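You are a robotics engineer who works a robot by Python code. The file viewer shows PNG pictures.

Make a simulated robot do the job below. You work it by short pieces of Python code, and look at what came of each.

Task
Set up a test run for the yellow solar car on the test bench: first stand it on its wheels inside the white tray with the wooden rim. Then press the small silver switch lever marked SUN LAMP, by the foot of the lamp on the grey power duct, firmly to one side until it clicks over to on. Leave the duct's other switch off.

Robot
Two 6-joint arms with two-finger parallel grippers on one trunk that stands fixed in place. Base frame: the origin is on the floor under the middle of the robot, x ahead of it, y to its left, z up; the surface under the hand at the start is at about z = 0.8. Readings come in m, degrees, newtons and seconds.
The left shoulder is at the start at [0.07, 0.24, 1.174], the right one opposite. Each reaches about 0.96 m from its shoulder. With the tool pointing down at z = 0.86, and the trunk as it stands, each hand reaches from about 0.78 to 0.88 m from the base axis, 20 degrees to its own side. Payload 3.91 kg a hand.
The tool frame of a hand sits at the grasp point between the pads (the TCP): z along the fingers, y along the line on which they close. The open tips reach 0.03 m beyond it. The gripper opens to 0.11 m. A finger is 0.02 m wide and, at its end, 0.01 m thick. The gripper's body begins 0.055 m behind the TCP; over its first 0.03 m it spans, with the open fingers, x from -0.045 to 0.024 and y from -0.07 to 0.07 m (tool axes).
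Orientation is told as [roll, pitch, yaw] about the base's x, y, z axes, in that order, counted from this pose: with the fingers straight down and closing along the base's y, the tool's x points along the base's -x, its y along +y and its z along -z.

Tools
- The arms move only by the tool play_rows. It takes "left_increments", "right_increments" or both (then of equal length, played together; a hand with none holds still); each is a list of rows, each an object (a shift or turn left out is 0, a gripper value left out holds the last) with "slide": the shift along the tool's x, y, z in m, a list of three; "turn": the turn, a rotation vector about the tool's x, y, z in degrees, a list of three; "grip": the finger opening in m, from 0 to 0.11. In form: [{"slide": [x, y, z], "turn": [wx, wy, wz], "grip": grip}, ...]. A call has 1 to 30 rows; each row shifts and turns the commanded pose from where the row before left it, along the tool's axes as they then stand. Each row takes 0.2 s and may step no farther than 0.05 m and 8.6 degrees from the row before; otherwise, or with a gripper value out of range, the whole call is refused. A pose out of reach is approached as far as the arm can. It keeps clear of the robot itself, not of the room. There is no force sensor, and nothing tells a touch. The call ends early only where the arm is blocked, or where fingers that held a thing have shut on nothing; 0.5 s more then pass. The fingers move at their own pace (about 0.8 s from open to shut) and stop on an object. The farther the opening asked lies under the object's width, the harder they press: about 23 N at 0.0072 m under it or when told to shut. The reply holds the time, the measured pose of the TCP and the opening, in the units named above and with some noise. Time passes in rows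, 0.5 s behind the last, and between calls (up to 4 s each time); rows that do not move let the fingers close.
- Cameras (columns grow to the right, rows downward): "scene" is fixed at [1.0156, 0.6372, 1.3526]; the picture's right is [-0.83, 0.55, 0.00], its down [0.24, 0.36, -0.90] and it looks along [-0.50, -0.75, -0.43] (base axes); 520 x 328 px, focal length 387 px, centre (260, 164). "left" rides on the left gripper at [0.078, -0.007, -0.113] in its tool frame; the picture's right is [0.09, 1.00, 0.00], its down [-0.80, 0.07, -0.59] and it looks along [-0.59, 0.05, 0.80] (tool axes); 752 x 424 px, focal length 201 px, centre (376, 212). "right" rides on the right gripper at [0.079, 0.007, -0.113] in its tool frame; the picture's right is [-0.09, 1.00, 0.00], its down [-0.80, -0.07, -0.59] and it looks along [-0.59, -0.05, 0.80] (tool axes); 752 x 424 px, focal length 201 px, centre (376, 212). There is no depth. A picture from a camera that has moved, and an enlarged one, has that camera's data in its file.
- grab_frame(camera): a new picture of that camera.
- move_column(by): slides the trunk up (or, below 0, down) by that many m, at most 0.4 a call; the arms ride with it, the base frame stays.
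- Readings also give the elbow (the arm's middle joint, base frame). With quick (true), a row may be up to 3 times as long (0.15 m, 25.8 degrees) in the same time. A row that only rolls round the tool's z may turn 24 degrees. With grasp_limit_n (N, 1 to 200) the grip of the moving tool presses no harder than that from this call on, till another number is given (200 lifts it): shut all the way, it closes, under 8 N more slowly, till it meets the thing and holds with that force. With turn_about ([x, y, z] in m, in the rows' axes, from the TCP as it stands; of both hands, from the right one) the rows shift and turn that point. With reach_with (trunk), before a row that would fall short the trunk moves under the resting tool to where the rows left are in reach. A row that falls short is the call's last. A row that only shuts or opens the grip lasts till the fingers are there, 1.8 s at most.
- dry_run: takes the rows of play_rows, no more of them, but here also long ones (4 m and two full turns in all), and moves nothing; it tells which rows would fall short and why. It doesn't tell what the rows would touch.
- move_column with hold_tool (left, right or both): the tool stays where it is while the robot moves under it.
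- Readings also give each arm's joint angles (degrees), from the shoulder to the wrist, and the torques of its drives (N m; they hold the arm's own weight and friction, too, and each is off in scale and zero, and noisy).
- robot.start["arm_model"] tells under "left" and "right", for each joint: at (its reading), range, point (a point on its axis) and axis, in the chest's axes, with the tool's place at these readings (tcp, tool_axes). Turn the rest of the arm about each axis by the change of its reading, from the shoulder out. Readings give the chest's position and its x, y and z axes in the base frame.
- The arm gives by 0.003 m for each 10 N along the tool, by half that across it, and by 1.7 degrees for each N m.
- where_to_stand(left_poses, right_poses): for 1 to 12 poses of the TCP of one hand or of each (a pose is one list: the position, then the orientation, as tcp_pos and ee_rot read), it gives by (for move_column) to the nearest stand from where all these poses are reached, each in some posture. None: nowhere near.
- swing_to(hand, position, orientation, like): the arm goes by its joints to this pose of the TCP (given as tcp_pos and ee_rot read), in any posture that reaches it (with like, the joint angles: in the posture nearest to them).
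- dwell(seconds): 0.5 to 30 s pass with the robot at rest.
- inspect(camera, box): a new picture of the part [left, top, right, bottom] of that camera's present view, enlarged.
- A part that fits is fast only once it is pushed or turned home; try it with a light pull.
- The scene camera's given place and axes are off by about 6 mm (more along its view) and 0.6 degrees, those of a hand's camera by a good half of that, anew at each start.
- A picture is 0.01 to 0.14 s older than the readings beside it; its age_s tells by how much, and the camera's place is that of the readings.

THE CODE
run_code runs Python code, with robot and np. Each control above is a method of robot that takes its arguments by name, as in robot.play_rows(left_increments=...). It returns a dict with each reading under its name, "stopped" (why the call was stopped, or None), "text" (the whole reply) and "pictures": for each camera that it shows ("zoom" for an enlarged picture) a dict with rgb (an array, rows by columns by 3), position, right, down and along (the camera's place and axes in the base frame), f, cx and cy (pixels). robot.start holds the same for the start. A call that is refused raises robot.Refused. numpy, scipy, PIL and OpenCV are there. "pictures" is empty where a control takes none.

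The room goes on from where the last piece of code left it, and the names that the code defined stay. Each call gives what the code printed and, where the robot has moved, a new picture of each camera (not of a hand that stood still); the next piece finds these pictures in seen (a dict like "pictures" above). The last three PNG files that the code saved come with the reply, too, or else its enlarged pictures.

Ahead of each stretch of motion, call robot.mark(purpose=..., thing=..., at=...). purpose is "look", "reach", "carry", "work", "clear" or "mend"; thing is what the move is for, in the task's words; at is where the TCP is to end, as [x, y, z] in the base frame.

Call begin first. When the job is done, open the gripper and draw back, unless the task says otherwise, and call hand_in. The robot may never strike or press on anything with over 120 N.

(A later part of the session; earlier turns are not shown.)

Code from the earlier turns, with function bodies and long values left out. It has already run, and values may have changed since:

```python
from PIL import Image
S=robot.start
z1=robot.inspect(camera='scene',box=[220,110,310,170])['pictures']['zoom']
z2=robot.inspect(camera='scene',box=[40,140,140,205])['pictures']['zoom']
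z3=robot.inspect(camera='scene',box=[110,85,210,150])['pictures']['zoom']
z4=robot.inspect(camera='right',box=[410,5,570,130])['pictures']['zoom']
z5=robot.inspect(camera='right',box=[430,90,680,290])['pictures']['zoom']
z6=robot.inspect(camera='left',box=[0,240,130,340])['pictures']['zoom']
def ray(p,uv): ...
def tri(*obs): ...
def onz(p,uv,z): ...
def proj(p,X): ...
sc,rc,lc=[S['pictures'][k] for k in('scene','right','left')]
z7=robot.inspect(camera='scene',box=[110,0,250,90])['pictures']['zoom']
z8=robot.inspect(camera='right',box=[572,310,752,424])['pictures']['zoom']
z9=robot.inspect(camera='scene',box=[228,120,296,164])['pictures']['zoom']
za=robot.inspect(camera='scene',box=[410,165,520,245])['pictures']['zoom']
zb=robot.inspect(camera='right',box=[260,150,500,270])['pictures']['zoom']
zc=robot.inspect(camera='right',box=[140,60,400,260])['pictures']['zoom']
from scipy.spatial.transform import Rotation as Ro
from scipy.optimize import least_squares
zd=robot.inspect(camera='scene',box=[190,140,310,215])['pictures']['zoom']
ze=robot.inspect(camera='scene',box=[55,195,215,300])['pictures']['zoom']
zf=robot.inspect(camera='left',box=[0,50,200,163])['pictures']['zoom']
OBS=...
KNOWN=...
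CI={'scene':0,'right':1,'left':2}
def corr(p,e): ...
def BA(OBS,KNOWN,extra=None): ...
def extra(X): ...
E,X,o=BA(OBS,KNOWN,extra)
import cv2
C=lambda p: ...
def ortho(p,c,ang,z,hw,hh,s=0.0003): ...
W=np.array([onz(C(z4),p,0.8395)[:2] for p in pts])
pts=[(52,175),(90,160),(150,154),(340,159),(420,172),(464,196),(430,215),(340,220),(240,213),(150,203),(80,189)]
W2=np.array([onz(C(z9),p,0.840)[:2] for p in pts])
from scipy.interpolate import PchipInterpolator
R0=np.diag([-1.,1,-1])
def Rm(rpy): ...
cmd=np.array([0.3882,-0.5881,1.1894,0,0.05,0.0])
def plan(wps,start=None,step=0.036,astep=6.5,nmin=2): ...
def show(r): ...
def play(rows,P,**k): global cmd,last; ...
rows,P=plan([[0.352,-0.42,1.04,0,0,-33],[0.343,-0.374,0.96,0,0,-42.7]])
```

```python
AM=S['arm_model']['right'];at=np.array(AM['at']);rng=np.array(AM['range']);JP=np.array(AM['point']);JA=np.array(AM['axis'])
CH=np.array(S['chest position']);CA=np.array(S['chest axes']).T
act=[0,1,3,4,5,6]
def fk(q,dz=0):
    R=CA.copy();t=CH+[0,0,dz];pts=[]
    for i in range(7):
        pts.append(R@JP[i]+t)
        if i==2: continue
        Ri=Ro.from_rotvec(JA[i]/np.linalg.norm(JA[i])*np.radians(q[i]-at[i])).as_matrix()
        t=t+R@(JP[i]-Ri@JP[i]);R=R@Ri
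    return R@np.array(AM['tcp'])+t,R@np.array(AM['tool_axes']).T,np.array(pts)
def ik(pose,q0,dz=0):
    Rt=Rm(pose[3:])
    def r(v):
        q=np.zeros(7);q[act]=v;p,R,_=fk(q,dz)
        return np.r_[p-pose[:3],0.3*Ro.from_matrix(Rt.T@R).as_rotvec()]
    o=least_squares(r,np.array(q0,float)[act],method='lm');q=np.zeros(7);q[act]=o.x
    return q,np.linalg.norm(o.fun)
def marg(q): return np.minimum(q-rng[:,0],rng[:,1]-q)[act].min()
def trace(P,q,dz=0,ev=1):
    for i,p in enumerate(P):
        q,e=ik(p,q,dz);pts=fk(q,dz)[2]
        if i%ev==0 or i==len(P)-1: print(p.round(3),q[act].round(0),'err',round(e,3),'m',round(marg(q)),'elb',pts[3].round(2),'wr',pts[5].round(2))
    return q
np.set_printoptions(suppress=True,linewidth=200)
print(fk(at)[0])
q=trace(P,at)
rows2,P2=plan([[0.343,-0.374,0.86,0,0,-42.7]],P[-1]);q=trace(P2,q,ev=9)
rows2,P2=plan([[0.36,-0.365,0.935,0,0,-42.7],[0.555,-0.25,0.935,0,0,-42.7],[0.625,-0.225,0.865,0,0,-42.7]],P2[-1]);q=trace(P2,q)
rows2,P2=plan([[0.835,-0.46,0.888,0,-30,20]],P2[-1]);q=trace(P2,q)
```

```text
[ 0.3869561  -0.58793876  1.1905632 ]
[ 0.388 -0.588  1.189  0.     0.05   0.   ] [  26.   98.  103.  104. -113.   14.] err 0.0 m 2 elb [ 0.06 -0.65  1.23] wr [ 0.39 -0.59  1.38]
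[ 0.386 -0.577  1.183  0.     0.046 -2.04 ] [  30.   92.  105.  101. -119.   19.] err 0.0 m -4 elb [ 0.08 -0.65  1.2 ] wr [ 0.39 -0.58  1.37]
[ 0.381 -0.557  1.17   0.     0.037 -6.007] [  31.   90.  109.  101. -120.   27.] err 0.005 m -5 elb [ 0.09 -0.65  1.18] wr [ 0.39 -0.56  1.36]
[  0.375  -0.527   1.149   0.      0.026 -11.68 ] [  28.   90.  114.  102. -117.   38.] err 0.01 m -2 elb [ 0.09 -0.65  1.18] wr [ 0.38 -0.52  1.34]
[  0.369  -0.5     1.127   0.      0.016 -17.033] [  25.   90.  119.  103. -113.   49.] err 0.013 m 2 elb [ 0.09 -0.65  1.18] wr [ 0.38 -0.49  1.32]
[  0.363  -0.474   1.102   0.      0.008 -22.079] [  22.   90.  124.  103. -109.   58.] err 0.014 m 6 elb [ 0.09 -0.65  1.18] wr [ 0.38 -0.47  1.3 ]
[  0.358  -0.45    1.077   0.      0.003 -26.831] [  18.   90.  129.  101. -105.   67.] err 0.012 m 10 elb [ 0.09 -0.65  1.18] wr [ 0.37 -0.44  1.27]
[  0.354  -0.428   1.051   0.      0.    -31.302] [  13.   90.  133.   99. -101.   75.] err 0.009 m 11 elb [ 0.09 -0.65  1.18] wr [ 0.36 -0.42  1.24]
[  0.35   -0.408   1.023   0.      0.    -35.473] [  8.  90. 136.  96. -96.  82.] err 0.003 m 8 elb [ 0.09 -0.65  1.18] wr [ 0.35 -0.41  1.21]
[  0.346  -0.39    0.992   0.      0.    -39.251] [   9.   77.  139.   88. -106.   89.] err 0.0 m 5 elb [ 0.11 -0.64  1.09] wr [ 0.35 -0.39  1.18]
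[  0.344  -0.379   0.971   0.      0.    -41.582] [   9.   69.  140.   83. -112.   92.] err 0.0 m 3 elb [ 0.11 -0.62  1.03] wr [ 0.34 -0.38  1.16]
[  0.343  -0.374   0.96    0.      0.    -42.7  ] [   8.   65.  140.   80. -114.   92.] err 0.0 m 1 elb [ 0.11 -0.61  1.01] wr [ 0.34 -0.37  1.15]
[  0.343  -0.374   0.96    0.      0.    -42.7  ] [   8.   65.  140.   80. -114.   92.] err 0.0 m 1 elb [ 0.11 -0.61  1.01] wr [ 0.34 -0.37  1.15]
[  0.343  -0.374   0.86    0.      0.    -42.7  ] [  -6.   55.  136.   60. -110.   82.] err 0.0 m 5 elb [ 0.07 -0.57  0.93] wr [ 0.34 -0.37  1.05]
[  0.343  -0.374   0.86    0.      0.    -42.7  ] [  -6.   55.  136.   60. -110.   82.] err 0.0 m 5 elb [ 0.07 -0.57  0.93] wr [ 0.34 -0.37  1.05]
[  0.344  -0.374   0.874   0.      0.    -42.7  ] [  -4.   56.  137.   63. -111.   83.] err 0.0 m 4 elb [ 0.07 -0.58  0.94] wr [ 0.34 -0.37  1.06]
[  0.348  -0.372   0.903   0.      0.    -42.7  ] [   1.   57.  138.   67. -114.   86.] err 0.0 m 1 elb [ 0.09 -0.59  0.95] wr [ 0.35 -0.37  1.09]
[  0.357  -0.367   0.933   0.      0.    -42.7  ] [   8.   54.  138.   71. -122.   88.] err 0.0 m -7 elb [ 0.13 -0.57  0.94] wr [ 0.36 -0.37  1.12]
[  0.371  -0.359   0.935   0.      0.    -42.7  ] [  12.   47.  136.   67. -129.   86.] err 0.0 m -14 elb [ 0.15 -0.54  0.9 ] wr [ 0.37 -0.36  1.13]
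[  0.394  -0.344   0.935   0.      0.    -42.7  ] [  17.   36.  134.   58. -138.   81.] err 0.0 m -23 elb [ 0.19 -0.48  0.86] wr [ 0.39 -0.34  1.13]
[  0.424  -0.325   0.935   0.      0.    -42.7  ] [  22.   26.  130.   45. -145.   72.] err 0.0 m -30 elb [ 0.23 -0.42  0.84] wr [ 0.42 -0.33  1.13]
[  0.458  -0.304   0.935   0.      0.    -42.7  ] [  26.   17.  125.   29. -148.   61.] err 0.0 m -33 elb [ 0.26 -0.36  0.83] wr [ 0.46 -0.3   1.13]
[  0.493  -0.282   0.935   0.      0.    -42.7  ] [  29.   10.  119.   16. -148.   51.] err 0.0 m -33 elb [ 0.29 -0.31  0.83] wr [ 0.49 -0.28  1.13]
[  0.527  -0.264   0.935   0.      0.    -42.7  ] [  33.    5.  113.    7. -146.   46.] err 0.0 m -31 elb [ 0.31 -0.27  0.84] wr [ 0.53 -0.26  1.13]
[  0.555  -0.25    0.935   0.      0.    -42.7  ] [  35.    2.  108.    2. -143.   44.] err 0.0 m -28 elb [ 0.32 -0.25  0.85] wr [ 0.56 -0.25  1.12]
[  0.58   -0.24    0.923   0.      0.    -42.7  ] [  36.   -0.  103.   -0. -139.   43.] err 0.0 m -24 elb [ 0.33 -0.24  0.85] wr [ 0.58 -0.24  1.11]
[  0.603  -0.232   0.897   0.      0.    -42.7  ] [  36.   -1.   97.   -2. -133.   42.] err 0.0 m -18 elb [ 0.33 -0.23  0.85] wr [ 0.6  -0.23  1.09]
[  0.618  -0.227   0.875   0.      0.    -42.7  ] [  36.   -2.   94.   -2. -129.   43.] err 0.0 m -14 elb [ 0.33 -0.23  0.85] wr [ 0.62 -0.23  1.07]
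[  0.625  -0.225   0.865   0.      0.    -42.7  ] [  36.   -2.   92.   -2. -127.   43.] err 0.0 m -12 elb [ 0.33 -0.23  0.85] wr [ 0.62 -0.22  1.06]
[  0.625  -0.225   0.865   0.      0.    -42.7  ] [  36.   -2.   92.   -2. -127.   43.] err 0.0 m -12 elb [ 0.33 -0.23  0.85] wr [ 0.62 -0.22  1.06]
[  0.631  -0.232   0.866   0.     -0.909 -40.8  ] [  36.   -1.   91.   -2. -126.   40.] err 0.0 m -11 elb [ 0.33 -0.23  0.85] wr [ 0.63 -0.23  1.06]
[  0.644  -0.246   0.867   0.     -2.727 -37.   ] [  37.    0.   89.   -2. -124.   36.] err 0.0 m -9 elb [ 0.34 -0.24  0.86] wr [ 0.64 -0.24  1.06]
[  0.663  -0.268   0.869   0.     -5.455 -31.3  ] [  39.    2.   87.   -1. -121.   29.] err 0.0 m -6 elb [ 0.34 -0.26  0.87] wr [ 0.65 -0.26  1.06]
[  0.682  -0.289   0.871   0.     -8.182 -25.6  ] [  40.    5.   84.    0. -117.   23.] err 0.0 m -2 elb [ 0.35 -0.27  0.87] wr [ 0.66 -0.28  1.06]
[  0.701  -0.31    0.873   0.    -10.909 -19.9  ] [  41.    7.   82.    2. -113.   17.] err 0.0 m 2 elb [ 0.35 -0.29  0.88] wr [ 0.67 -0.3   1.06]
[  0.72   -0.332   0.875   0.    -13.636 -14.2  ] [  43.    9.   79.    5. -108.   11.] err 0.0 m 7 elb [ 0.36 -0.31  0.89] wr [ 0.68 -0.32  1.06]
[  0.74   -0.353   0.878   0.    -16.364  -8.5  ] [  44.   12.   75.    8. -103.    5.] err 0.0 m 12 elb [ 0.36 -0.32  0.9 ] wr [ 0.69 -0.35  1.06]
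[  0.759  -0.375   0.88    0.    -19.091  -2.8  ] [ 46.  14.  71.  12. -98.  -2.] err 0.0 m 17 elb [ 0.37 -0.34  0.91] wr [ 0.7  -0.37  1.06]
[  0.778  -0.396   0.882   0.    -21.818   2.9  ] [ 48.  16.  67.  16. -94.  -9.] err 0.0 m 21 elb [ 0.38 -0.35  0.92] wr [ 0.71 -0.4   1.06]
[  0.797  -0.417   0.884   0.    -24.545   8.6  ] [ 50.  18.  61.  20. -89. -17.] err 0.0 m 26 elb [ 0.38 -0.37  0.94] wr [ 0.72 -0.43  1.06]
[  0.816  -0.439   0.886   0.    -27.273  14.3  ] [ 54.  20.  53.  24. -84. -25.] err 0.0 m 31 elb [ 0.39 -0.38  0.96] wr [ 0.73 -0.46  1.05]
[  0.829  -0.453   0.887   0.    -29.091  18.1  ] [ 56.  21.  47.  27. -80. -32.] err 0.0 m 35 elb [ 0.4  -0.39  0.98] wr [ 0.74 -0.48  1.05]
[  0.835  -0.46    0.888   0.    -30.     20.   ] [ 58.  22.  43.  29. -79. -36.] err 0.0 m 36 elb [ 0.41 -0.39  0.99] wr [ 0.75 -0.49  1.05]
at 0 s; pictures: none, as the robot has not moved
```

```python
pre=np.array([0.34,-0.382,0.97,0,0,-42.7])
qp,e=ik(pre,[8,65,0,140,80,-114,92]);print(qp,e)
for t in np.linspace(0,1,7):
    p,R,pts=fk(at+(qp-at)*t);print(p.round(3),R[:,2].round(2),pts[3].round(2))
print('small thing',onz(C(z1),(408,68),0.815))
for dz in (0.13,0.17):
    print('dz',dz)
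    rows2,P2=plan([[0.555,-0.255,0.935,0,0,-42.7],[0.625,-0.23,0.865,0,0,-42.7]],[0.343,-0.374,0.86+dz,0,0,-42.7]);q=trace(P2,qp,dz,2)
    for pose in ([0.835,-0.46,0.888,0,-45,20],[0.835,-0.46,0.888,0,-45,10],[0.862,-0.486,0.886,0,-45,-17],[0.862,-0.486,0.886,0,-50,-17],[0.862,-0.486,0.886,0,-50,-45]):
        trace([np.array(pose)],q,dz)
for dz in(0.05,0,-0.05):
    print('dz',dz)
    for pose in ([0.835,-0.46,0.888,0,-35,20],[0.83,-0.46,0.888,0,-40,30],[0.868,-0.489,0.89,0,-35,-17],[0.868,-0.489,0.89,0,-40,-45]):
        trace([np.array(pose)],q,dz)
```

```text
[   5.70773158   74.29029949    0.          140.03327247   84.22265057 -105.68294807   92.73304561] 3.324722191813165e-16
[ 0.387 -0.588  1.191] [ 0. -0. -1.] [ 0.07 -0.65  1.23]
[ 0.395 -0.557  1.144] [-0.03 -0.03 -1.  ] [ 0.08 -0.65  1.2 ]
[ 0.397 -0.525  1.101] [-0.04 -0.05 -1.  ] [ 0.09 -0.65  1.18]
[ 0.391 -0.49   1.061] [-0.05 -0.06 -1.  ] [ 0.1  -0.65  1.15]
[ 0.379 -0.455  1.025] [-0.04 -0.05 -1.  ] [ 0.1  -0.65  1.12]
[ 0.362 -0.418  0.995] [-0.02 -0.03 -1.  ] [ 0.1  -0.64  1.09]
[ 0.34  -0.382  0.97 ] [-0. -0. -1.] [ 0.1  -0.64  1.06]
small thing [ 0.0788 -0.5537  0.815 ]
dz 0.13
[  0.343  -0.374   0.99    0.      0.    -42.7  ] [  -6.   55.  136.   60. -110.   82.] err 0.0 m 5 elb [ 0.07 -0.57  1.06] wr [ 0.34 -0.37  1.18]
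[  0.376  -0.352   0.989   0.      0.    -42.7  ] [   3.   38.  133.   49. -125.   74.] err 0.0 m -10 elb [ 0.11 -0.49  0.98] wr [ 0.38 -0.35  1.18]
[  0.439  -0.314   0.978   0.      0.    -42.7  ] [  13.   19.  124.   26. -134.   57.] err 0.0 m -19 elb [ 0.18 -0.37  0.93] wr [ 0.44 -0.31  1.17]
[  0.498  -0.281   0.96    0.      0.    -42.7  ] [  18.    8.  114.   11. -132.   47.] err 0.0 m -17 elb [ 0.22 -0.3   0.92] wr [ 0.5  -0.28  1.15]
[  0.553  -0.256   0.936   0.      0.    -42.7  ] [  23.    3.  103.    3. -126.   43.] err 0.0 m -11 elb [ 0.25 -0.26  0.93] wr [ 0.55 -0.26  1.13]
[  0.602  -0.237   0.894   0.      0.    -42.7  ] [  26.   -0.   90.   -0. -116.   43.] err 0.0 m -1 elb [ 0.27 -0.24  0.94] wr [ 0.6  -0.24  1.08]
[  0.625  -0.23    0.865   0.      0.    -42.7  ] [  28.   -1.   82.   -1. -110.   43.] err 0.0 m 5 elb [ 0.28 -0.23  0.95] wr [ 0.62 -0.23  1.06]
[  0.835  -0.46    0.888   0.    -45.     20.   ] [ 49.  22.  35.  47. -53. -50.] err 0.0 m 33 elb [ 0.37 -0.39  1.07] wr [ 0.71 -0.51  1.02]
[  0.835  -0.46    0.888   0.    -45.     10.   ] [ 45.  21.  42.  38. -49. -34.] err 0.0 m 40 elb [ 0.36 -0.38  1.05] wr [ 0.7  -0.48  1.02]
[  0.862  -0.486   0.886   0.    -45.    -17.   ] [ 51.  17.  33.   7. -40.   5.] err 0.0 m 31 elb [ 0.39 -0.36  1.07] wr [ 0.73 -0.45  1.02]
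[  0.862  -0.486   0.886   0.    -50.    -17.   ] [ 48.  17.  37.   6. -36.   6.] err 0.0 m 35 elb [ 0.38 -0.36  1.05] wr [ 0.72 -0.44  1.01]
[  0.862  -0.486   0.886   0.    -50.    -45.   ] [ 56.  11.  23. -34. -43.  56.] err 0.0 m 21 elb [ 0.41 -0.32  1.09] wr [ 0.76 -0.38  1.01]
dz 0.17
[  0.343  -0.374   1.03    0.      0.    -42.7  ] [  -6.   55.  136.   60. -110.   82.] err 0.0 m 5 elb [ 0.07 -0.57  1.1 ] wr [ 0.34 -0.37  1.22]
[  0.372  -0.355   1.024   0.      0.    -42.7  ] [   2.   39.  133.   49. -123.   74.] err 0.0 m -8 elb [ 0.1  -0.5   1.03] wr [ 0.37 -0.35  1.21]
[  0.429  -0.32    1.006   0.      0.    -42.7  ] [  10.   21.  125.   28. -132.   59.] err 0.0 m -17 elb [ 0.16 -0.39  0.97] wr [ 0.43 -0.32  1.2 ]
[  0.482  -0.29    0.98    0.      0.    -42.7  ] [  15.   10.  115.   13. -129.   48.] err 0.0 m -14 elb [ 0.19 -0.31  0.96] wr [ 0.48 -0.29  1.17]
[  0.533  -0.265   0.95    0.      0.    -42.7  ] [  18.    4.  104.    5. -123.   44.] err 0.0 m -8 elb [ 0.22 -0.27  0.96] wr [ 0.53 -0.26  1.14]
[  0.581  -0.245   0.914   0.      0.    -42.7  ] [  22.    1.   92.    1. -115.   43.] err 0.0 m 0 elb [ 0.25 -0.24  0.97] wr [ 0.58 -0.24  1.1 ]
[  0.618  -0.232   0.874   0.      0.    -42.7  ] [  26.   -1.   80.   -1. -106.   43.] err 0.0 m 9 elb [ 0.27 -0.23  0.98] wr [ 0.62 -0.23  1.06]
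[  0.625  -0.23    0.865   0.      0.    -42.7  ] [  26.   -1.   78.   -1. -104.   43.] err 0.0 m 11 elb [ 0.27 -0.23  0.99] wr [ 0.62 -0.23  1.06]
[  0.835  -0.46    0.888   0.    -45.     20.   ] [ 51.  21.  24.  51. -47. -59.] err 0.0 m 22 elb [ 0.38 -0.39  1.12] wr [ 0.71 -0.51  1.02]
[  0.835  -0.46    0.888   0.    -45.     10.   ] [ 47.  20.  33.  41. -43. -40.] err 0.0 m 31 elb [ 0.36 -0.38  1.09] wr [ 0.7  -0.48  1.02]
[  0.862  -0.486   0.886   0.    -45.    -17.   ] [ 54.  16.  20.   7. -30.   3.] err 0.0 m 18 elb [ 0.4  -0.35  1.13] wr [ 0.73 -0.45  1.02]
[  0.862  -0.486   0.886   0.    -50.    -17.   ] [ 51.  16.  25.   6. -27.   5.] err 0.0 m 23 elb [ 0.39 -0.35  1.11] wr [ 0.72 -0.44  1.01]
[  0.862  -0.486   0.886   0.    -50.    -45.   ] [ 61.  11.   6. -45. -33.  68.] err 0.007 m 4 elb [ 0.43 -0.32  1.17] wr [ 0.75 -0.38  1.01]
dz 0.05
[  0.835  -0.46    0.888   0.    -35.     20.   ] [ 54.  22.  43.  34. -70. -38.] err 0.0 m 41 elb [ 0.39 -0.39  1.01] wr [ 0.73 -0.5   1.04]
[  0.83   -0.46    0.888   0.    -40.     30.   ] [ 53.  24.  41.  45. -70. -52.] err 0.0 m 39 elb [ 0.38 -0.41  1.01] wr [ 0.72 -0.52  1.03]
[  0.868  -0.489   0.89    0.    -35.    -17.   ] [ 59.  18.  34.   7. -59.   3.] err 0.0 m 32 elb [ 0.42 -0.36  1.04] wr [ 0.76 -0.46  1.05]
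[  0.868  -0.489   0.89    0.    -40.    -45.   ] [ 60.  13.  31. -18. -60.  40.] err 0.0 m 29 elb [ 0.43 -0.33  1.04] wr [ 0.78 -0.4   1.04]
dz 0
[  0.835  -0.46    0.888   0.    -35.     20.   ] [ 55.  23.  47.  33. -76. -36.] err 0.0 m 39 elb [ 0.39 -0.4   0.97] wr [ 0.73 -0.5   1.04]
[  0.83   -0.46    0.888   0.    -40.     30.   ] [ 55.  25.  46.  44. -75. -48.] err 0.0 m 40 elb [ 0.39 -0.41  0.97] wr [ 0.72 -0.52  1.03]
[  0.868  -0.489   0.89    0.    -35.    -17.   ] [ 60.  18.  40.   7. -66.   3.] err 0.0 m 38 elb [ 0.42 -0.37  1.  ] wr [ 0.76 -0.46  1.05]
[  0.868  -0.489   0.89    0.    -40.    -45.   ] [ 61.  13.  38. -17. -66.  37.] err 0.0 m 36 elb [ 0.43 -0.33  1.  ] wr [ 0.78 -0.4   1.04]
dz -0.05
[  0.835  -0.46    0.888   0.    -35.     20.   ] [ 58.  23.  50.  32. -81. -34.] err 0.0 m 34 elb [ 0.4  -0.4   0.94] wr [ 0.73 -0.5   1.04]
[  0.83   -0.46    0.888   0.    -40.     30.   ] [ 57.  25.  49.  43. -80. -45.] err 0.0 m 35 elb [ 0.39 -0.41  0.94] wr [ 0.72 -0.52  1.03]
[  0.868  -0.489   0.89    0.    -35.    -17.   ] [ 62.  18.  44.   7. -72.   3.] err 0.0 m 41 elb [ 0.42 -0.37  0.96] wr [ 0.76 -0.46  1.05]
[  0.868  -0.489   0.89    0.    -40.    -45.   ] [ 63.  14.  42. -16. -72.  35.] err 0.0 m 37 elb [ 0.44 -0.34  0.96] wr [ 0.78 -0.4   1.04]
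at 0 s; pictures: none, as the robot has not moved
```

```python
def grasp_pose(c,zdeck,yaw,th=42,u0=-0.003,d=0.018):
    rpy=[0,-th,yaw];u=np.array([np.cos(np.radians(yaw)),np.sin(np.radians(yaw)),0])
    return np.r_[np.r_[c,zdeck]+u0*u-d*Rm(rpy)[:,2],rpy]
G=grasp_pose([0.343,-0.374],0.839,-42.7);print(G)
PL=grasp_pose([0.685,-0.195],0.843,5)
for dz in (0.10,0.14):
    print('dz',dz)
    q=at
    for k in np.linspace(0,dz,8): q,e=ik(cmd,q,k)
    qs=q;print(qs.round(0),e)
    pre=G.copy();pre[:3]+=-0.04*Rm(G[3:])[:,2]+[0,0,0.045]
    qp,e=ik(pre,[-20,20,0,130,20,-60,60],dz);print(pre,qp.round(0),e)
    for t in np.linspace(0,1,7):
        p,R,pts=fk(qs+(qp-qs)*t,dz);print('  ',p.round(3),R[:,2].round(2),pts[3].round(2))
    q=trace([pre,G],qp,dz)
    a=G.copy();a[2]+=0.07;b=grasp_pose([0.62,-0.235],0.912,-2)
    rows2,P2=plan([a,b,PL],G);q=trace(P2,q,dz,2)
```

```text
[  0.33194369  -0.36379753   0.85237661   0.         -42.         -42.7       ]
dz 0.1
[  18.   90.    0.  104.   95. -111.   15.] 0.03395305322172571
[  0.31227353  -0.34564643   0.9271024    0.         -42.         -42.7       ] [-28.  10.   0. 148. -22. -91.  43.] 5.706333879803211e-16
   [ 0.415 -0.582  1.198] [-0.06 -0.01 -1.  ] [ 0.09 -0.65  1.28]
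   [ 0.437 -0.549  1.082] [-0.01 -0.11 -0.99] [ 0.11 -0.64  1.18]
   [ 0.439 -0.498  0.989] [ 0.1  -0.17 -0.98] [ 0.1  -0.61  1.09]
   [ 0.425 -0.44   0.928] [ 0.24 -0.19 -0.95] [ 0.07 -0.55  1.01]
   [ 0.399 -0.388  0.901] [ 0.38 -0.23 -0.9 ] [ 0.02 -0.48  0.95]
   [ 0.362 -0.355  0.903] [ 0.47 -0.31 -0.82] [-0.04 -0.4   0.91]
   [ 0.312 -0.346  0.927] [ 0.49 -0.45 -0.74] [-0.1  -0.31  0.91]
[  0.312  -0.346   0.927   0.    -42.    -42.7  ] [-28.  10. 148. -22. -91.  43.] err 0.0 m -4 elb [-0.1  -0.31  0.91] wr [ 0.22 -0.26  1.07]
[  0.332  -0.364   0.852   0.    -42.    -42.7  ] [-30.  13. 136. -21. -79.  51.] err 0.0 m 8 elb [-0.11 -0.33  0.92] wr [ 0.24 -0.28  0.99]
[  0.332  -0.364   0.852   0.    -42.    -42.7  ] [-30.  13. 136. -21. -79.  51.] err 0.0 m 8 elb [-0.11 -0.33  0.92] wr [ 0.24 -0.28  0.99]
[  0.332  -0.364   0.896   0.    -42.    -42.7  ] [-27.  16. 142. -19. -87.  50.] err 0.0 m 2 elb [-0.09 -0.35  0.91] wr [ 0.24 -0.28  1.04]
[  0.338  -0.361   0.923   0.    -42.    -41.71 ] [-24.  17. 145. -17. -93.  47.] err 0.0 m -1 elb [-0.07 -0.36  0.91] wr [ 0.24 -0.28  1.06]
[  0.385  -0.34    0.924   0.    -42.    -34.272] [-17.  11. 141. -15. -91.  36.] err 0.0 m 3 elb [-0.03 -0.32  0.88] wr [ 0.28 -0.27  1.07]
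[  0.46   -0.305   0.925   0.    -42.    -22.667] [ -7.   5. 134. -11. -88.  21.] err 0.0 m 10 elb [ 0.04 -0.28  0.87] wr [ 0.34 -0.26  1.07]
[  0.541  -0.267   0.925   0.    -42.    -10.644] [  4.   1. 123.  -7. -86.   9.] err 0.0 m 21 elb [ 0.12 -0.25  0.87] wr [ 0.42 -0.24  1.07]
[  0.605  -0.234   0.925   0.    -42.     -1.95 ] [ 12.  -2. 114.  -3. -83.   1.] err 0.0 m 21 elb [ 0.17 -0.23  0.88] wr [ 0.48 -0.23  1.07]
[  0.65   -0.209   0.887   0.    -42.      3.066] [ 15.  -4. 102.  -2. -75.  -4.] err 0.0 m 19 elb [ 0.19 -0.21  0.88] wr [ 0.52 -0.22  1.03]
[  0.67   -0.196   0.856   0.    -42.      5.   ] [ 16.  -5.  96.  -1. -69.  -5.] err 0.0 m 18 elb [ 0.2  -0.21  0.89] wr [ 0.54 -0.21  1.  ]
dz 0.14
[  11.   90.    0.  105.   93. -105.   15.] 0.042406169396912864
[  0.31227353  -0.34564643   0.9271024    0.         -42.         -42.7       ] [-31.   8.   0. 143. -24. -82.  46.] 4.9600946276925e-16
   [ 0.423 -0.581  1.196] [-0.07 -0.02 -1.  ] [ 0.09 -0.65  1.32]
   [ 0.436 -0.549  1.08 ] [-0.01 -0.1  -1.  ] [ 0.1  -0.64  1.22]
   [ 0.432 -0.5    0.989] [ 0.1  -0.14 -0.98] [ 0.08 -0.6   1.12]
   [ 0.416 -0.443  0.929] [ 0.24 -0.17 -0.96] [ 0.04 -0.55  1.04]
   [ 0.391 -0.392  0.902] [ 0.38 -0.21 -0.9 ] [-0.01 -0.48  0.99]
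   [ 0.357 -0.358  0.903] [ 0.47 -0.3  -0.83] [-0.07 -0.39  0.96]
   [ 0.312 -0.346  0.927] [ 0.49 -0.45 -0.74] [-0.12 -0.3   0.95]
[  0.312  -0.346   0.927   0.    -42.    -42.7  ] [-31.   8. 143. -24. -82.  46.] err 0.0 m 1 elb [-0.12 -0.3   0.95] wr [ 0.22 -0.26  1.07]
[  0.332  -0.364   0.852   0.    -42.    -42.7  ] [-31.  11. 130. -23. -72.  53.] err 0.0 m 14 elb [-0.12 -0.32  0.96] wr [ 0.24 -0.28  0.99]
[  0.332  -0.364   0.852   0.    -42.    -42.7  ] [-31.  11. 130. -23. -72.  53.] err 0.0 m 14 elb [-0.12 -0.32  0.96] wr [ 0.24 -0.28  0.99]
[  0.332  -0.364   0.896   0.    -42.    -42.7  ] [-29.  13. 137. -21. -80.  51.] err 0.0 m 7 elb [-0.11 -0.33  0.96] wr [ 0.24 -0.28  1.04]
[  0.338  -0.361   0.923   0.    -42.    -41.71 ] [-27.  14. 140. -19. -84.  49.] err 0.0 m 4 elb [-0.09 -0.34  0.95] wr [ 0.24 -0.28  1.06]
[  0.385  -0.34    0.924   0.    -42.    -34.272] [-20.  10. 137. -17. -83.  38.] err 0.0 m 7 elb [-0.05 -0.31  0.93] wr [ 0.28 -0.27  1.07]
[  0.46   -0.305   0.925   0.    -42.    -22.667] [-10.   5. 129. -12. -81.  23.] err 0.0 m 15 elb [ 0.02 -0.27  0.91] wr [ 0.34 -0.26  1.07]
[  0.541  -0.267   0.925   0.    -42.    -10.644] [  1.   1. 120.  -7. -79.  10.] err 0.0 m 24 elb [ 0.09 -0.25  0.9 ] wr [ 0.42 -0.24  1.07]
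[  0.605  -0.234   0.925   0.    -42.     -1.95 ] [  9.  -2. 110.  -3. -77.   1.] err 0.0 m 21 elb [ 0.15 -0.23  0.91] wr [ 0.48 -0.23  1.07]
[  0.65   -0.209   0.887   0.    -42.      3.066] [ 13.  -4.  98.  -1. -69.  -4.] err 0.0 m 19 elb [ 0.18 -0.21  0.92] wr [ 0.52 -0.22  1.03]
[  0.67   -0.196   0.856   0.    -42.      5.   ] [ 14.  -4.  91.  -1. -63.  -5.] err 0.0 m 19 elb [ 0.19 -0.21  0.92] wr [ 0.54 -0.21  1.  ]
at 0 s; pictures: none, as the robot has not moved
```

```python
DZ=0.16
for I in (np.array([0.375,-0.47,1.03,0,-8,-25]),):
    qi,e=ik(I,[10,70,0,130,80,-100,60]);print(qi.round(1),e)
    for t in np.linspace(0,1,5):
        p,R,pts=fk(at+(qi-at)*t);print('  ',p.round(3),R[:,2].round(2),pts[3].round(2))
    q=qi
    for k in np.linspace(0,DZ,5): q=trace([I],q,k)
    pre=G.copy();pre[:3]+=-0.035*Rm(G[3:])[:,2]+[0,0,0.03]
    rows2,P2=plan([[0.335,-0.378,0.972,0,-22,-39],pre],I);q=trace(P2,q,DZ)
```

```text
[  9.   90.    0.  129.2  88.6 -96.4  63.9] 0.029109965775003584
   [ 0.387 -0.588  1.191] [ 0. -0. -1.] [ 0.07 -0.65  1.23]
   [ 0.4   -0.559  1.149] [ 0.01 -0.05 -1.  ] [ 0.07 -0.65  1.22]
   [ 0.406 -0.527  1.108] [ 0.02 -0.09 -1.  ] [ 0.08 -0.65  1.2 ]
   [ 0.404 -0.492  1.069] [ 0.05 -0.1  -0.99] [ 0.09 -0.65  1.19]
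   [ 0.395 -0.456  1.033] [ 0.08 -0.09 -0.99] [ 0.09 -0.65  1.18]
[  0.375  -0.47    1.03    0.     -8.    -25.   ] [  9.  90. 129.  89. -96.  64.] err 0.029 m 15 elb [ 0.09 -0.65  1.18] wr [ 0.38 -0.44  1.22]
[  0.375  -0.47    1.03    0.     -8.    -25.   ] [  1.  90. 130.  84. -91.  65.] err 0.032 m 14 elb [ 0.09 -0.65  1.21] wr [ 0.38 -0.44  1.22]
[  0.375  -0.47    1.03    0.     -8.    -25.   ] [ -7.  90. 129.  79. -84.  65.] err 0.03 m 15 elb [ 0.09 -0.65  1.25] wr [ 0.38 -0.44  1.22]
[  0.375  -0.47    1.03    0.     -8.    -25.   ] [-15.  90. 129.  73. -78.  66.] err 0.025 m 15 elb [ 0.09 -0.65  1.29] wr [ 0.37 -0.44  1.21]
[  0.375  -0.47    1.03    0.     -8.    -25.   ] [-22.  90. 127.  69. -71.  67.] err 0.016 m 17 elb [ 0.09 -0.65  1.33] wr [ 0.37 -0.45  1.21]
[  0.375  -0.47    1.03    0.     -8.    -25.   ] [-22.  90. 127.  69. -71.  67.] err 0.016 m 17 elb [ 0.09 -0.65  1.33] wr [ 0.37 -0.45  1.21]
[  0.37   -0.459   1.025   0.     -9.036 -26.777] [-24.  90. 130.  65. -70.  72.] err 0.013 m 14 elb [ 0.09 -0.65  1.33] wr [ 0.35 -0.44  1.21]
[  0.362  -0.437   1.014   0.    -11.307 -30.153] [-27.  90. 134.  59. -69.  81.] err 0.003 m 10 elb [ 0.09 -0.65  1.32] wr [ 0.33 -0.42  1.2 ]
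[  0.35   -0.408   0.998   0.    -15.16  -34.557] [-46. 115. 138.  43. -51. 118.] err 0.0 m 6 elb [ 0.21 -0.61  1.44] wr [ 0.31 -0.38  1.18]
[  0.34   -0.387   0.981   0.    -19.469 -37.826] [-58. 131. 141.  26. -52. 150.] err 0.0 m 3 elb [ 0.31 -0.55  1.46] wr [ 0.29 -0.35  1.16]
[  0.332  -0.372   0.964   0.    -24.191 -39.745] [-68. 144. 142.  16. -60. 171.] err 0.0 m -2 elb [ 0.38 -0.48  1.44] wr [ 0.27 -0.32  1.14]
[  0.325  -0.36    0.946   0.    -29.55  -41.231] [-77. 155. 142.  14. -69. 187.] err 0.0 m -15 elb [ 0.44 -0.41  1.4 ] wr [ 0.25 -0.3   1.11]
[  0.319  -0.351   0.928   0.    -35.517 -42.294] [-84. 165. 140.  17. -78. 199.] err 0.0 m -27 elb [ 0.47 -0.34  1.35] wr [ 0.24 -0.28  1.08]
[  0.316  -0.348   0.915   0.    -39.788 -42.652] [-89. 171. 138.  21. -83. 204.] err 0.0 m -32 elb [ 0.48 -0.31  1.32] wr [ 0.23 -0.27  1.06]
[  0.315  -0.348   0.908   0.    -42.    -42.7  ] [-92. 172. 137.  23. -85. 206.] err 0.0 m -34 elb [ 0.48 -0.29  1.3 ] wr [ 0.22 -0.26  1.05]
at 0 s; pictures: none, as the robot has not moved
```

```python
I=np.array([0.352,-0.385,0.972,0,-8,-40])
qi,e=ik(I,[5,70,0,140,80,-100,90]);print(qi.round(1),e)
for t in np.linspace(0,1,7):
    p,R,pts=fk(at+(qi-at)*t);print('  ',p.round(3),R[:,2].round(2),pts[3].round(2))
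q=qi
for k in np.linspace(0,DZ,5): q=trace([I],q,k)
rows2,P2=plan([pre],I);q=trace(P2,q,DZ)
```

```text
[   8.6   67.9    0.   142.3   74.5 -112.8   89.2] 5.007345626110058e-16
   [ 0.387 -0.588  1.191] [ 0. -0. -1.] [ 0.07 -0.65  1.23]
   [ 0.395 -0.559  1.142] [-0.03 -0.05 -1.  ] [ 0.08 -0.65  1.2 ]
   [ 0.397 -0.527  1.097] [-0.04 -0.08 -1.  ] [ 0.1  -0.65  1.16]
   [ 0.393 -0.493  1.057] [-0.03 -0.11 -0.99] [ 0.11 -0.65  1.13]
   [ 0.384 -0.457  1.022] [ 0.   -0.12 -0.99] [ 0.11 -0.64  1.09]
   [ 0.37  -0.421  0.994] [ 0.05 -0.11 -0.99] [ 0.11 -0.63  1.06]
   [ 0.352 -0.385  0.972] [ 0.11 -0.09 -0.99] [ 0.11 -0.62  1.02]
[  0.352  -0.385   0.972   0.     -8.    -40.   ] [   9.   68.  142.   75. -113.   89.] err 0.0 m 2 elb [ 0.11 -0.62  1.02] wr [ 0.33 -0.37  1.16]
[  0.352  -0.385   0.972   0.     -8.    -40.   ] [   1.   65.  142.   66. -110.   86.] err 0.0 m 2 elb [ 0.1  -0.61  1.04] wr [ 0.33 -0.37  1.16]
[  0.352  -0.385   0.972   0.     -8.    -40.   ] [  -4.   60.  140.   58. -109.   82.] err 0.0 m 4 elb [ 0.08 -0.6   1.05] wr [ 0.33 -0.37  1.16]
[  0.352  -0.385   0.972   0.     -8.    -40.   ] [  -8.   54.  138.   50. -108.   77.] err 0.0 m 6 elb [ 0.05 -0.57  1.05] wr [ 0.33 -0.37  1.16]
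[  0.352  -0.385   0.972   0.     -8.    -40.   ] [ -12.   48.  134.   42. -106.   71.] err 0.0 m 9 elb [ 0.03 -0.54  1.06] wr [ 0.33 -0.37  1.16]
[  0.352  -0.385   0.972   0.     -8.    -40.   ] [ -12.   48.  134.   42. -106.   71.] err 0.0 m 9 elb [ 0.03 -0.54  1.06] wr [ 0.33 -0.37  1.16]
[  0.35   -0.383   0.968   0.     -9.889 -40.15 ] [ -13.   46.  135.   38. -106.   70.] err 0.0 m 9 elb [ 0.03 -0.54  1.05] wr [ 0.32 -0.36  1.16]
[  0.346  -0.379   0.961   0.    -13.667 -40.45 ] [ -15.   43.  137.   31. -105.   68.] err 0.0 m 7 elb [ 0.01 -0.52  1.04] wr [ 0.31 -0.35  1.15]
[  0.34   -0.373   0.951   0.    -19.333 -40.9  ] [ -18.   36.  138.   19. -104.   64.] err 0.0 m 6 elb [-0.01 -0.48  1.01] wr [ 0.29 -0.33  1.13]
[  0.333  -0.366   0.94    0.    -25.    -41.35 ] [ -22.   29.  139.    6. -100.   58.] err 0.0 m 5 elb [-0.04 -0.44  0.99] wr [ 0.27 -0.31  1.11]
[  0.327  -0.36    0.93    0.    -30.667 -41.8  ] [-25.  22. 140.  -5. -94.  54.] err 0.0 m 4 elb [-0.07 -0.39  0.98] wr [ 0.25 -0.3   1.09]
[  0.321  -0.354   0.919   0.    -36.333 -42.25 ] [-29.  14. 139. -15. -86.  50.] err 0.0 m 5 elb [-0.1  -0.34  0.98] wr [ 0.24 -0.28  1.07]
[  0.317  -0.35    0.912   0.    -40.111 -42.55 ] [-31.  10. 138. -22. -79.  49.] err 0.0 m 6 elb [-0.12 -0.31  0.98] wr [ 0.23 -0.27  1.06]
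[  0.315  -0.348   0.908   0.    -42.    -42.7  ] [-33.   8. 137. -24. -76.  48.] err 0.0 m 7 elb [-0.13 -0.3   0.98] wr [ 0.22 -0.26  1.05]
at 0 s; pictures: none, as the robot has not moved
```

```python
I=np.array([0.348,-0.386,0.972,0,-5,-40])
qi,e=ik(I,[5,70,0,140,80,-100,90]);print(qi.round(1),e)
assert e<1e-4 and marg(qi)>2 and qi[1]<82
robot.mark(purpose='reach',thing='yellow solar car',at=G[:3].tolist())
r=robot.swing_to(hand='right',position=I[:3].tolist(),orientation=I[3:].tolist(),like=qi.tolist());show(r)
cmd=I.copy()
if not r['stopped'] and r['right_joint angles'][1]<85:
    r=robot.move_column(by=DZ,hold_tool='right');show(r)
```

```text
[   7.1   71.8    0.   141.2   78.8 -108.6   89.7] 1.6906523435514878e-16
{'stopped': None, 'time': 2.9, 'right_tcp_pos': [0.3488, -0.3866, 0.9711], 'right_ee_rot': [-0.2, -4.9, -40.0], 'right_width': 0.1099, 'right_joint angles': [6.8, 72.8, 0.0, 141.4, 79.1, -107.9, 90.1], 'right_joint torques': [6.98, 13.69, 0.06, 1.51, -0.12, 0.3, 0.25], 'right_elbow': [0.1066, -0.632, 1.0578], 'chest position': [0.0029, -0.001, 1.1722]}
{'stopped': None, 'time': 5.9, 'right_tcp_pos': [0.3484, -0.3868, 0.9714], 'right_ee_rot': [-0.1, -4.9, -40.0], 'right_width': 0.1099, 'right_joint angles': [0.4, 69.9, 0.0, 140.8, 72.0, -105.6, 87.8], 'right_joint torques': [6.62, 13.77, 0.62, 2.96, -0.18, 0.18, 0.2], 'right_elbow': [0.0915, -0.6214, 1.0685], 'right hand out of reach, approached as far as the arm can': 'row 1', 'chest position': [0.0014, -0.001, 1.2083]}
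at 6 s; pictures: scene, right, left
```

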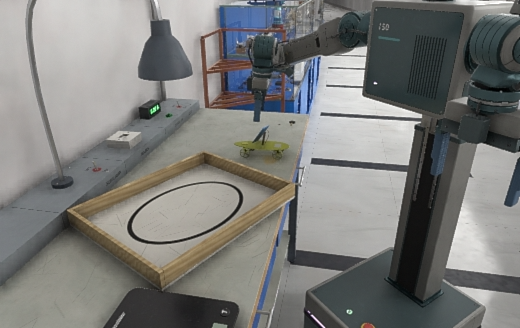

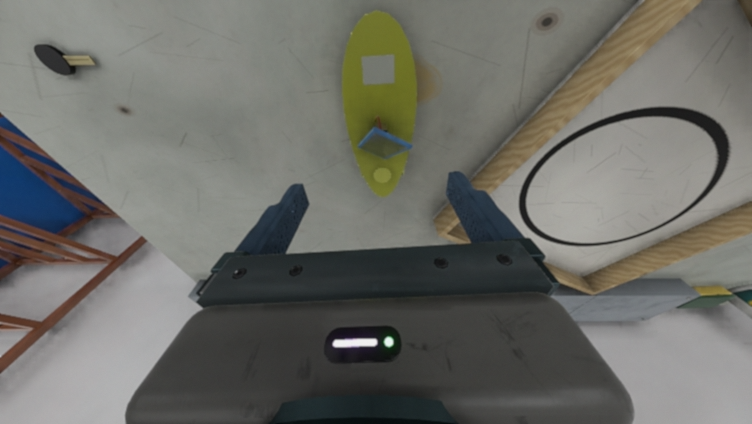

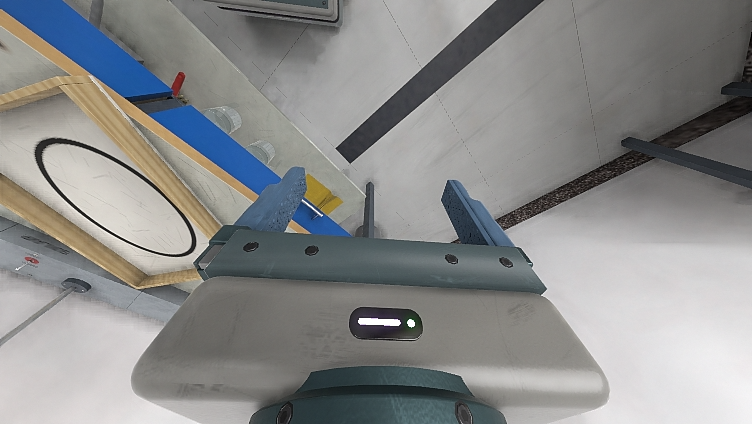

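```python
print(r['text'])
qn=np.array(r['right_joint angles']);dz=r['chest position'][2]-CH[2]
print(fk(qn,dz)[0])
def insp(cam,box):
    p=robot.inspect(camera=cam,box=box)['pictures']['zoom'];p['cam']=cam;return p
y1=insp('right',[280,0,480,210])
y2=insp('scene',[200,55,330,165])
y3=insp('left',[0,225,125,296])
```

```text
time: 5.9
left_tcp_pos: [0.451, 0.376, 1.0834]
left_ee_rot: [0.3, 0.2, 0.0]
left_width: 0.1102
left_joint angles: [-19.8, 144.2, 0.0, 122.3, 130.0, -46.2, 25.9]
left_joint torques: [12.51, 12.18, -0.19, -4.44, 0.29, 0.03, 0.06]
left_elbow: [0.2002, 0.4783, 1.5148]
right_tcp_pos: [0.3484, -0.3868, 0.9714]
right_ee_rot: [-0.1, -4.9, -40.0]
right_width: 0.1099
right_joint angles: [0.4, 69.9, 0.0, 140.8, 72.0, -105.6, 87.8]
right_joint torques: [6.62, 13.77, 0.62, 2.96, -0.18, 0.18, 0.2]
right_elbow: [0.0915, -0.6214, 1.0685]
right hand out of reach, approached as far as the arm can: row 1
trunk travel left (down, up): [-0.704, 0.236]
chest position: [0.0014, -0.001, 1.2083]
chest axes: [[1.0, 0.0, -0.0019], [0.0, 1.0, 0.0003], [0.0019, -0.0003, 1.0]]
[ 0.34698198 -0.38639464  0.97220077]
at 6 s; pictures: 029_zoom.png, 030_zoom.png, 031_zoom.png
```

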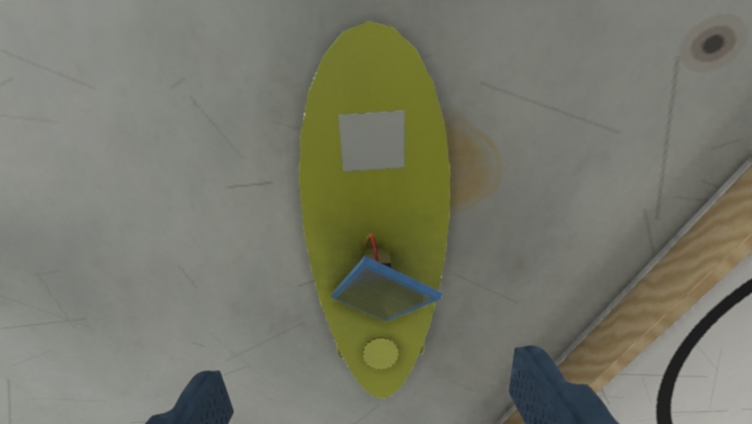

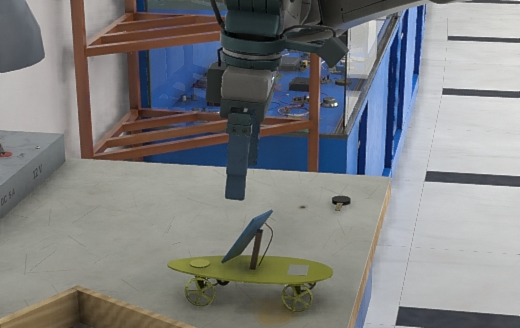

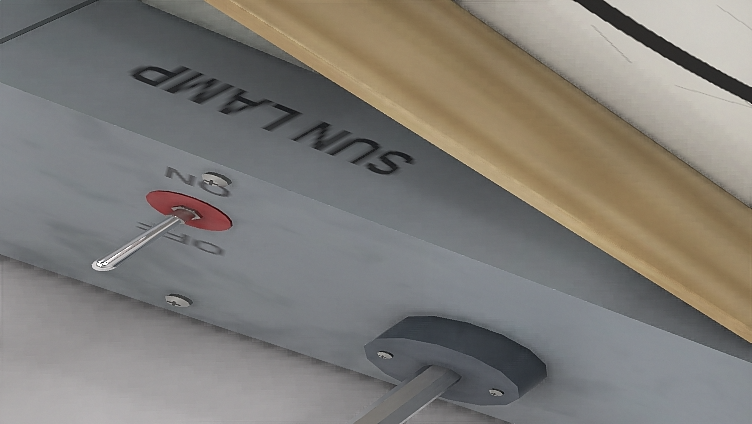

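```python
OBS['gear'].append((y1,(381,354)));OBS['sticker'].append((y1,(373,142)))
OBS['ptf'].append((y1,(365,257)));OBS['ptn'].append((y1,(442,295)))
OBS['spot']=[(z4,(606,309)),(y1,(713,44))]
OBS['sw'].append((y3,(188,211)));OBS['s3'].append((y3,(216,181)));OBS['s4'].append((y3,(178,301)));OBS['f1'].append((y3,(385,355)));OBS['f2'].append((y3,(496,393)))
OBS['tip']=[(z2,(277,108)),(y3,(101,264))]
E,X,o=BA(OBS,KNOWN,extra)
print(E.reshape(3,6)[:,:3].round(4),np.degrees(E.reshape(3,6)[:,3:]).round(2),o.cost,np.abs(o.fun).max())
for n in ('gear','sticker','ptf','ptn','spot','sw','tip','c1','c2','c3','c4'): print(n,X[n])
pts=[(370,21),(343,31),(317,69),(303,117),(300,175),(308,245),(319,295),(340,353),(363,390),(381,398),(398,391),(421,350),(445,258),(451,170),(443,113),(418,52),(395,28)]
for z in (0.838,0.840,0.842):
    W=np.array([onz(C(y1),p,z)[:2] for p in pts]);print(z,cv2.fitEllipse((W*1000).astype('f4')))
cmd=np.r_[r['right_tcp_pos'],r['right_ee_rot']]
J=np.array([0.334,-0.366,0.908,0,-16,-42.7])
rows,P=plan([J]);q=trace(P,qn,dz)
print(robot.dry_run(right_increments=rows)['text'])
for k in np.linspace(dz,DZ,4): q=trace([J],q,k)
```

```text
[[-0.0002  0.0007 -0.0053]
 [ 0.0005 -0.0016  0.0015]
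 [-0.0006  0.0018 -0.0014]] [[-0.2  -0.42  0.2 ]
 [ 0.26 -0.35 -0.19]
 [ 0.08  0.15  0.19]] 31.068030978542087 7.273609131821047
gear [ 0.3904 -0.417   0.8409]
sticker [ 0.3054 -0.3408  0.8387]
ptf [ 0.3249 -0.3649  0.9078]
ptn [ 0.3584 -0.3531  0.908 ]
spot [ 0.4007 -0.1959  0.7952]
sw [ 0.862  -0.487   0.8432]
tip [ 0.8659 -0.4913  0.8692]
c1 [ 0.5334 -0.439   0.8407]
c2 [ 0.4274 -0.09    0.8419]
c3 [0.865  0.05   0.8425]
c4 [ 0.9757 -0.2952  0.8426]
0.838 ((344.23187255859375, -375.43878173828125), (78.583740234375, 194.93508911132812), 48.01082229614258)
0.84 ((343.7704162597656, -375.03857421875), (77.94999694824219, 193.33924865722656), 48.006160736083984)
0.842 ((343.2841491699219, -374.6129455566406), (77.25334167480469, 191.65269470214844), 48.01765441894531)
[  0.348  -0.387   0.971  -0.1    -4.9   -40.   ] [   1.   69.  140.   72. -106.   87.] err 0.0 m 4 elb [ 0.09 -0.62  1.06] wr [ 0.34 -0.38  1.16]
[  0.346  -0.383   0.961  -0.083  -6.75  -40.45 ] [  -1.   66.  142.   67. -108.   87.] err 0.0 m 2 elb [ 0.09 -0.62  1.04] wr [ 0.33 -0.37  1.15]
[  0.341  -0.376   0.94   -0.05  -10.45  -41.35 ] [  -3.   59.  144.   56. -112.   85.] err 0.0 m 0 elb [ 0.08 -0.59  1.  ] wr [ 0.32 -0.35  1.13]
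[  0.336  -0.369   0.919  -0.017 -14.15  -42.25 ] [  -7.   51.  145.   44. -115.   81.] err 0.0 m -1 elb [ 0.06 -0.56  0.95] wr [ 0.3  -0.34  1.1 ]
[  0.334  -0.366   0.908   0.    -16.    -42.7  ] [  -8.   47.  146.   37. -116.   78.] err 0.0 m -2 elb [ 0.05 -0.54  0.93] wr [ 0.3  -0.33  1.09]
right hand would fall short: row 3, 4 (row 3: joint 3 at its end (1 is at the shoulder); short by 0.022 m and 4.0 degrees; the last pose is in reach with the trunk moved by 0.05 m; with reach_with the robot looks for a place from which the rows are in reach)
[  0.334  -0.366   0.908   0.    -16.    -42.7  ] [  -8.   47.  146.   37. -116.   78.] err 0.0 m -2 elb [ 0.05 -0.54  0.93] wr [ 0.3  -0.33  1.09]
[  0.334  -0.366   0.908   0.    -16.    -42.7  ] [ -13.   41.  142.   28. -112.   71.] err 0.0 m 2 elb [ 0.02 -0.51  0.94] wr [ 0.3  -0.33  1.09]
[  0.334  -0.366   0.908   0.    -16.    -42.7  ] [ -17.   36.  138.   21. -107.   66.] err 0.0 m 6 elb [-0.01 -0.48  0.97] wr [ 0.3  -0.33  1.09]
[  0.334  -0.366   0.908   0.    -16.    -42.7  ] [ -20.   31.  134.   16. -101.   61.] err 0.0 m 10 elb [-0.03 -0.45  1.  ] wr [ 0.3  -0.33  1.09]
at 6 s; pictures: scene
```

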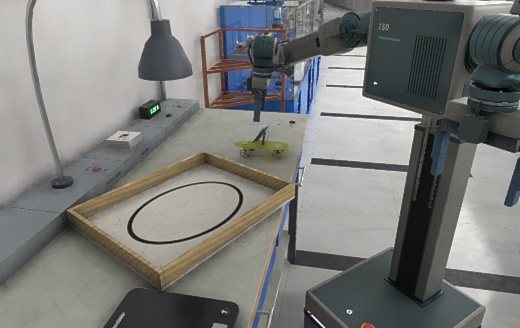

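```python
def lin(a,b,n):
    P=np.linspace(a,b,n+1);rows=[]
    for a,b in zip(P[:-1],P[1:]):
        Ra,Rb=Rm(a[3:]),Rm(b[3:])
        rows.append(dict(slide=(Ra.T@(b[:3]-a[:3])).tolist(),turn=Ro.from_matrix(Ra.T@Rb).as_rotvec(degrees=True).tolist()))
    return rows,P
off=np.array([0,0,-(DZ-dz),0,0,0])
for n in (3,12,25):
    rows,P=lin(cmd,cmd+off,n);print(n,robot.dry_run(right_increments=rows)['text'])
G=grasp_pose([0.3438,-0.375],0.838,-42);pre=G.copy();pre[:3]+=-0.03*Rm(G[3:])[:,2]+[0,0,0.025]
rows=lin(cmd,cmd+off,3)[0]+plan([pre+off,G+off],cmd+off)[0]
a=G.copy();a[2]+=0.07;b=grasp_pose([0.62,-0.235],0.912,5)
rows+=lin(G+off,a+off,2)[0]+lin(a+off,b+off,10)[0]
print(len(rows),robot.dry_run(right_increments=rows)['text'])
```

```text
3 every row is in reach
12 every row is in reach
25 every row is in reach
25 every row is in reach
at 6 s; pictures: scene
```

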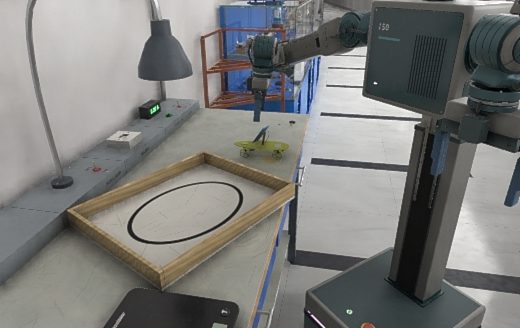

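```python
robot.mark(purpose='reach',thing='yellow solar car',at=G[:3].tolist())
r=robot.move_column(by=0.12,hold_tool='right');show(r)
cmd=np.r_[r['right_tcp_pos'],r['right_ee_rot']];qn=np.array(r['right_joint angles']);dz=r['chest position'][2]-CH[2]
rows,P=plan([pre]);print(dz,robot.dry_run(right_increments=rows)['text'])
```

```text
{'stopped': None, 'time': 8.3, 'right_tcp_pos': [0.3483, -0.3861, 0.9691], 'right_ee_rot': [-0.2, -4.9, -40.0], 'right_width': 0.1099, 'right_joint angles': [-11.9, 50.8, 0.0, 134.0, 47.1, -105.0, 72.8], 'right_joint torques': [4.69, 11.63, 0.67, 6.85, -0.18, 0.2, 0.23], 'right_elbow': [0.0382, -0.5566, 1.0716], 'chest position': [0.0018, -0.0007, 1.3295]}
0.1570999999999998 every row is in reach
at 8 s; pictures: scene, left
```

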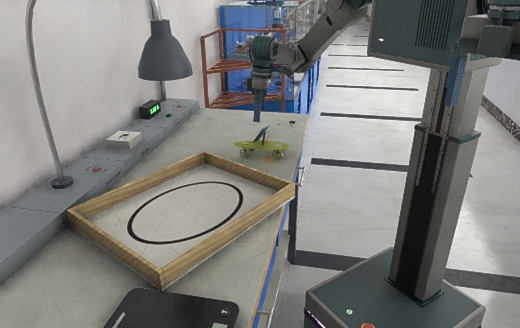

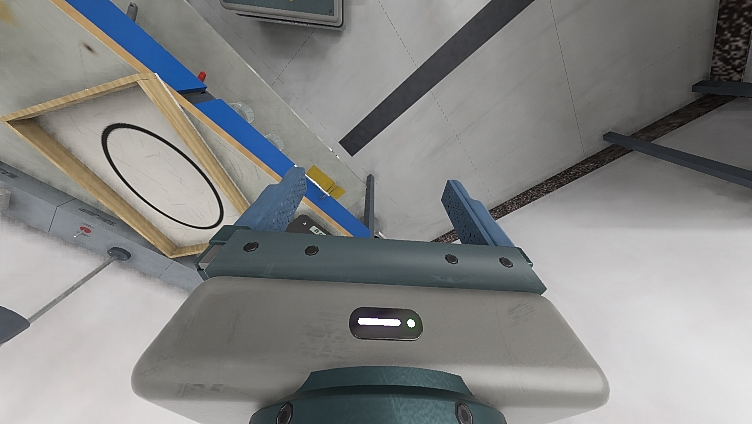

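```python
def intool(pose,Xw): return Rm(pose[3:]).T@(np.array(Xw)-pose[:3])
print([intool(p,X['ptf']).round(3) for p in list(P)+[G]])
play(rows,P)
y4=insp('right',[250,80,510,280]);y5=insp('scene',[220,85,340,165])
W=np.array([onz(C(y1),p,0.839) for p in pts])
im=y4['rgb'].copy()
for w in W: cv2.circle(im,tuple(int(round(v)) for v in proj(C(y4),w)),2,(255,0,0),-1)
Image.fromarray(im).save('a.png');Image.fromarray(y5['rgb']).save('b.png')
```

```text
[array([0.037, 0.001, 0.058]), array([0.036, 0.001, 0.053]), array([0.033, 0.   , 0.044]), array([ 0.027, -0.001,  0.031]), array([ 0.018, -0.002,  0.02 ]), array([ 0.008, -0.003,  0.012]), array([-0.004, -0.004,  0.006]), array([-0.012, -0.005,  0.004]), array([-0.017, -0.005,  0.003]), array([-0.033, -0.005, -0.046])]
{'stopped': None, 'time': 11.0, 'right_tcp_pos': [0.3172, -0.3506, 0.8994], 'right_ee_rot': [0.2, -42.0, -42.3], 'right_width': 0.1099, 'right_joint angles': [-32.5, 9.5, 0.0, 136.6, -23.2, -75.4, 49.6], 'right_joint torques': [-1.96, 3.09, 0.38, 10.65, -0.39, 0.55, 0.27], 'right_elbow': [-0.1299, -0.3095, 0.9774], "right joints allow a turn about the tool's z of": [120.0, -220.0], 'chest position': [0.0011, 0.0005, 1.3276]}
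at 11 s; pictures: scene, right, a.png, b.png
```

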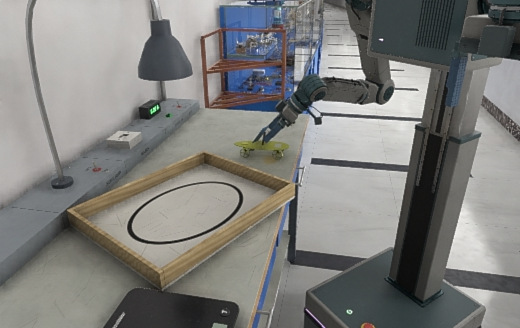

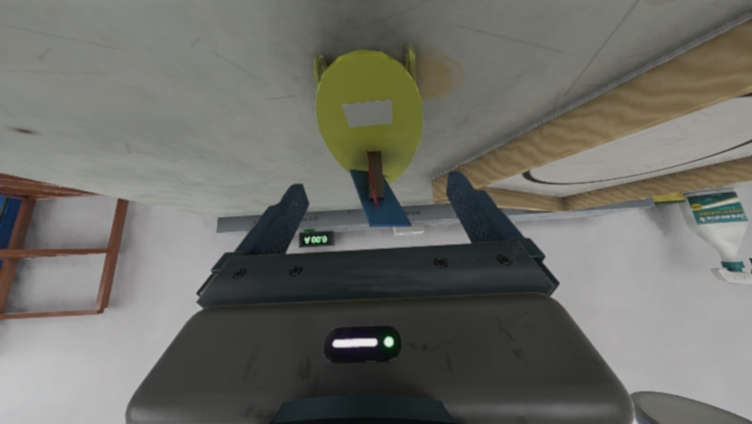

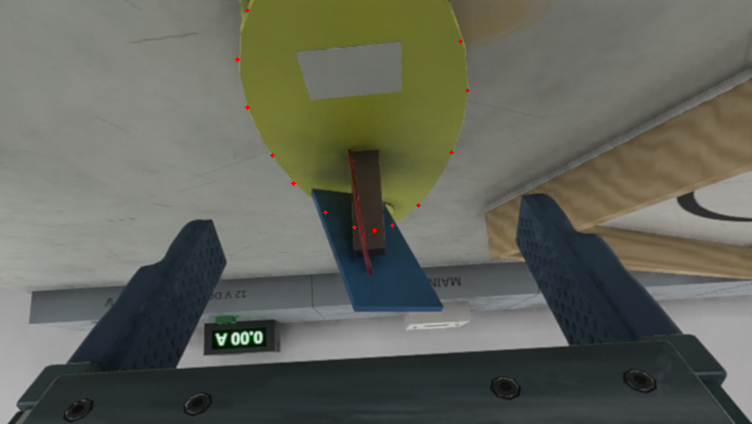

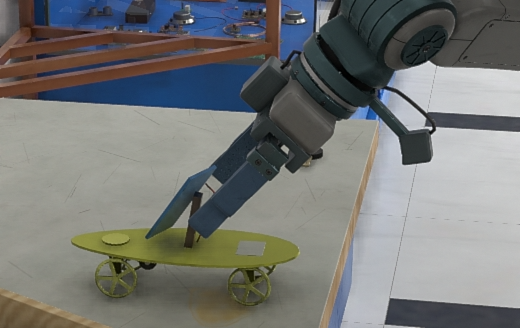

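```python
meas=np.r_[last['right_tcp_pos'],last['right_ee_rot']]
for s in(-1,1):
    for dx in(.01,-.01): print(proj(C(y4),meas[:3]+Rm(meas[3:])@[dx,s*.055,.03]).round(1))
print(tri((C(y1),(373,142)),(C(y4),(355,72))),tri((C(y1),(365,257)),(C(y4),(354,310))),tri((C(y1),(442,295)),(C(y4),(443,310))))
print(cmd,meas,G)
print(intool(meas,[0.3438,-0.375,0.839]))
```

```text
[215.9 214.2]
[231.  259.5]
[519.8 190.2]
[513.4 238.9]
(array([ 0.306 , -0.3402,  0.8384]), [0.0008, 0.0008]) (array([ 0.324 , -0.3647,  0.9089]), [0.0001, 0.0001]) (array([ 0.3583, -0.3526,  0.9087]), [0.0004, 0.0004])
[  0.31770204  -0.35150129   0.89867095   0.         -42.         -42.        ] [  0.3172  -0.3506   0.8994   0.2    -42.     -42.3   ] [  0.33261987  -0.36493336   0.85137661   0.         -42.         -42.        ]
[ 0.01359116 -0.00038585  0.06903775]
at 11 s; pictures: none, as the robot has not moved
```

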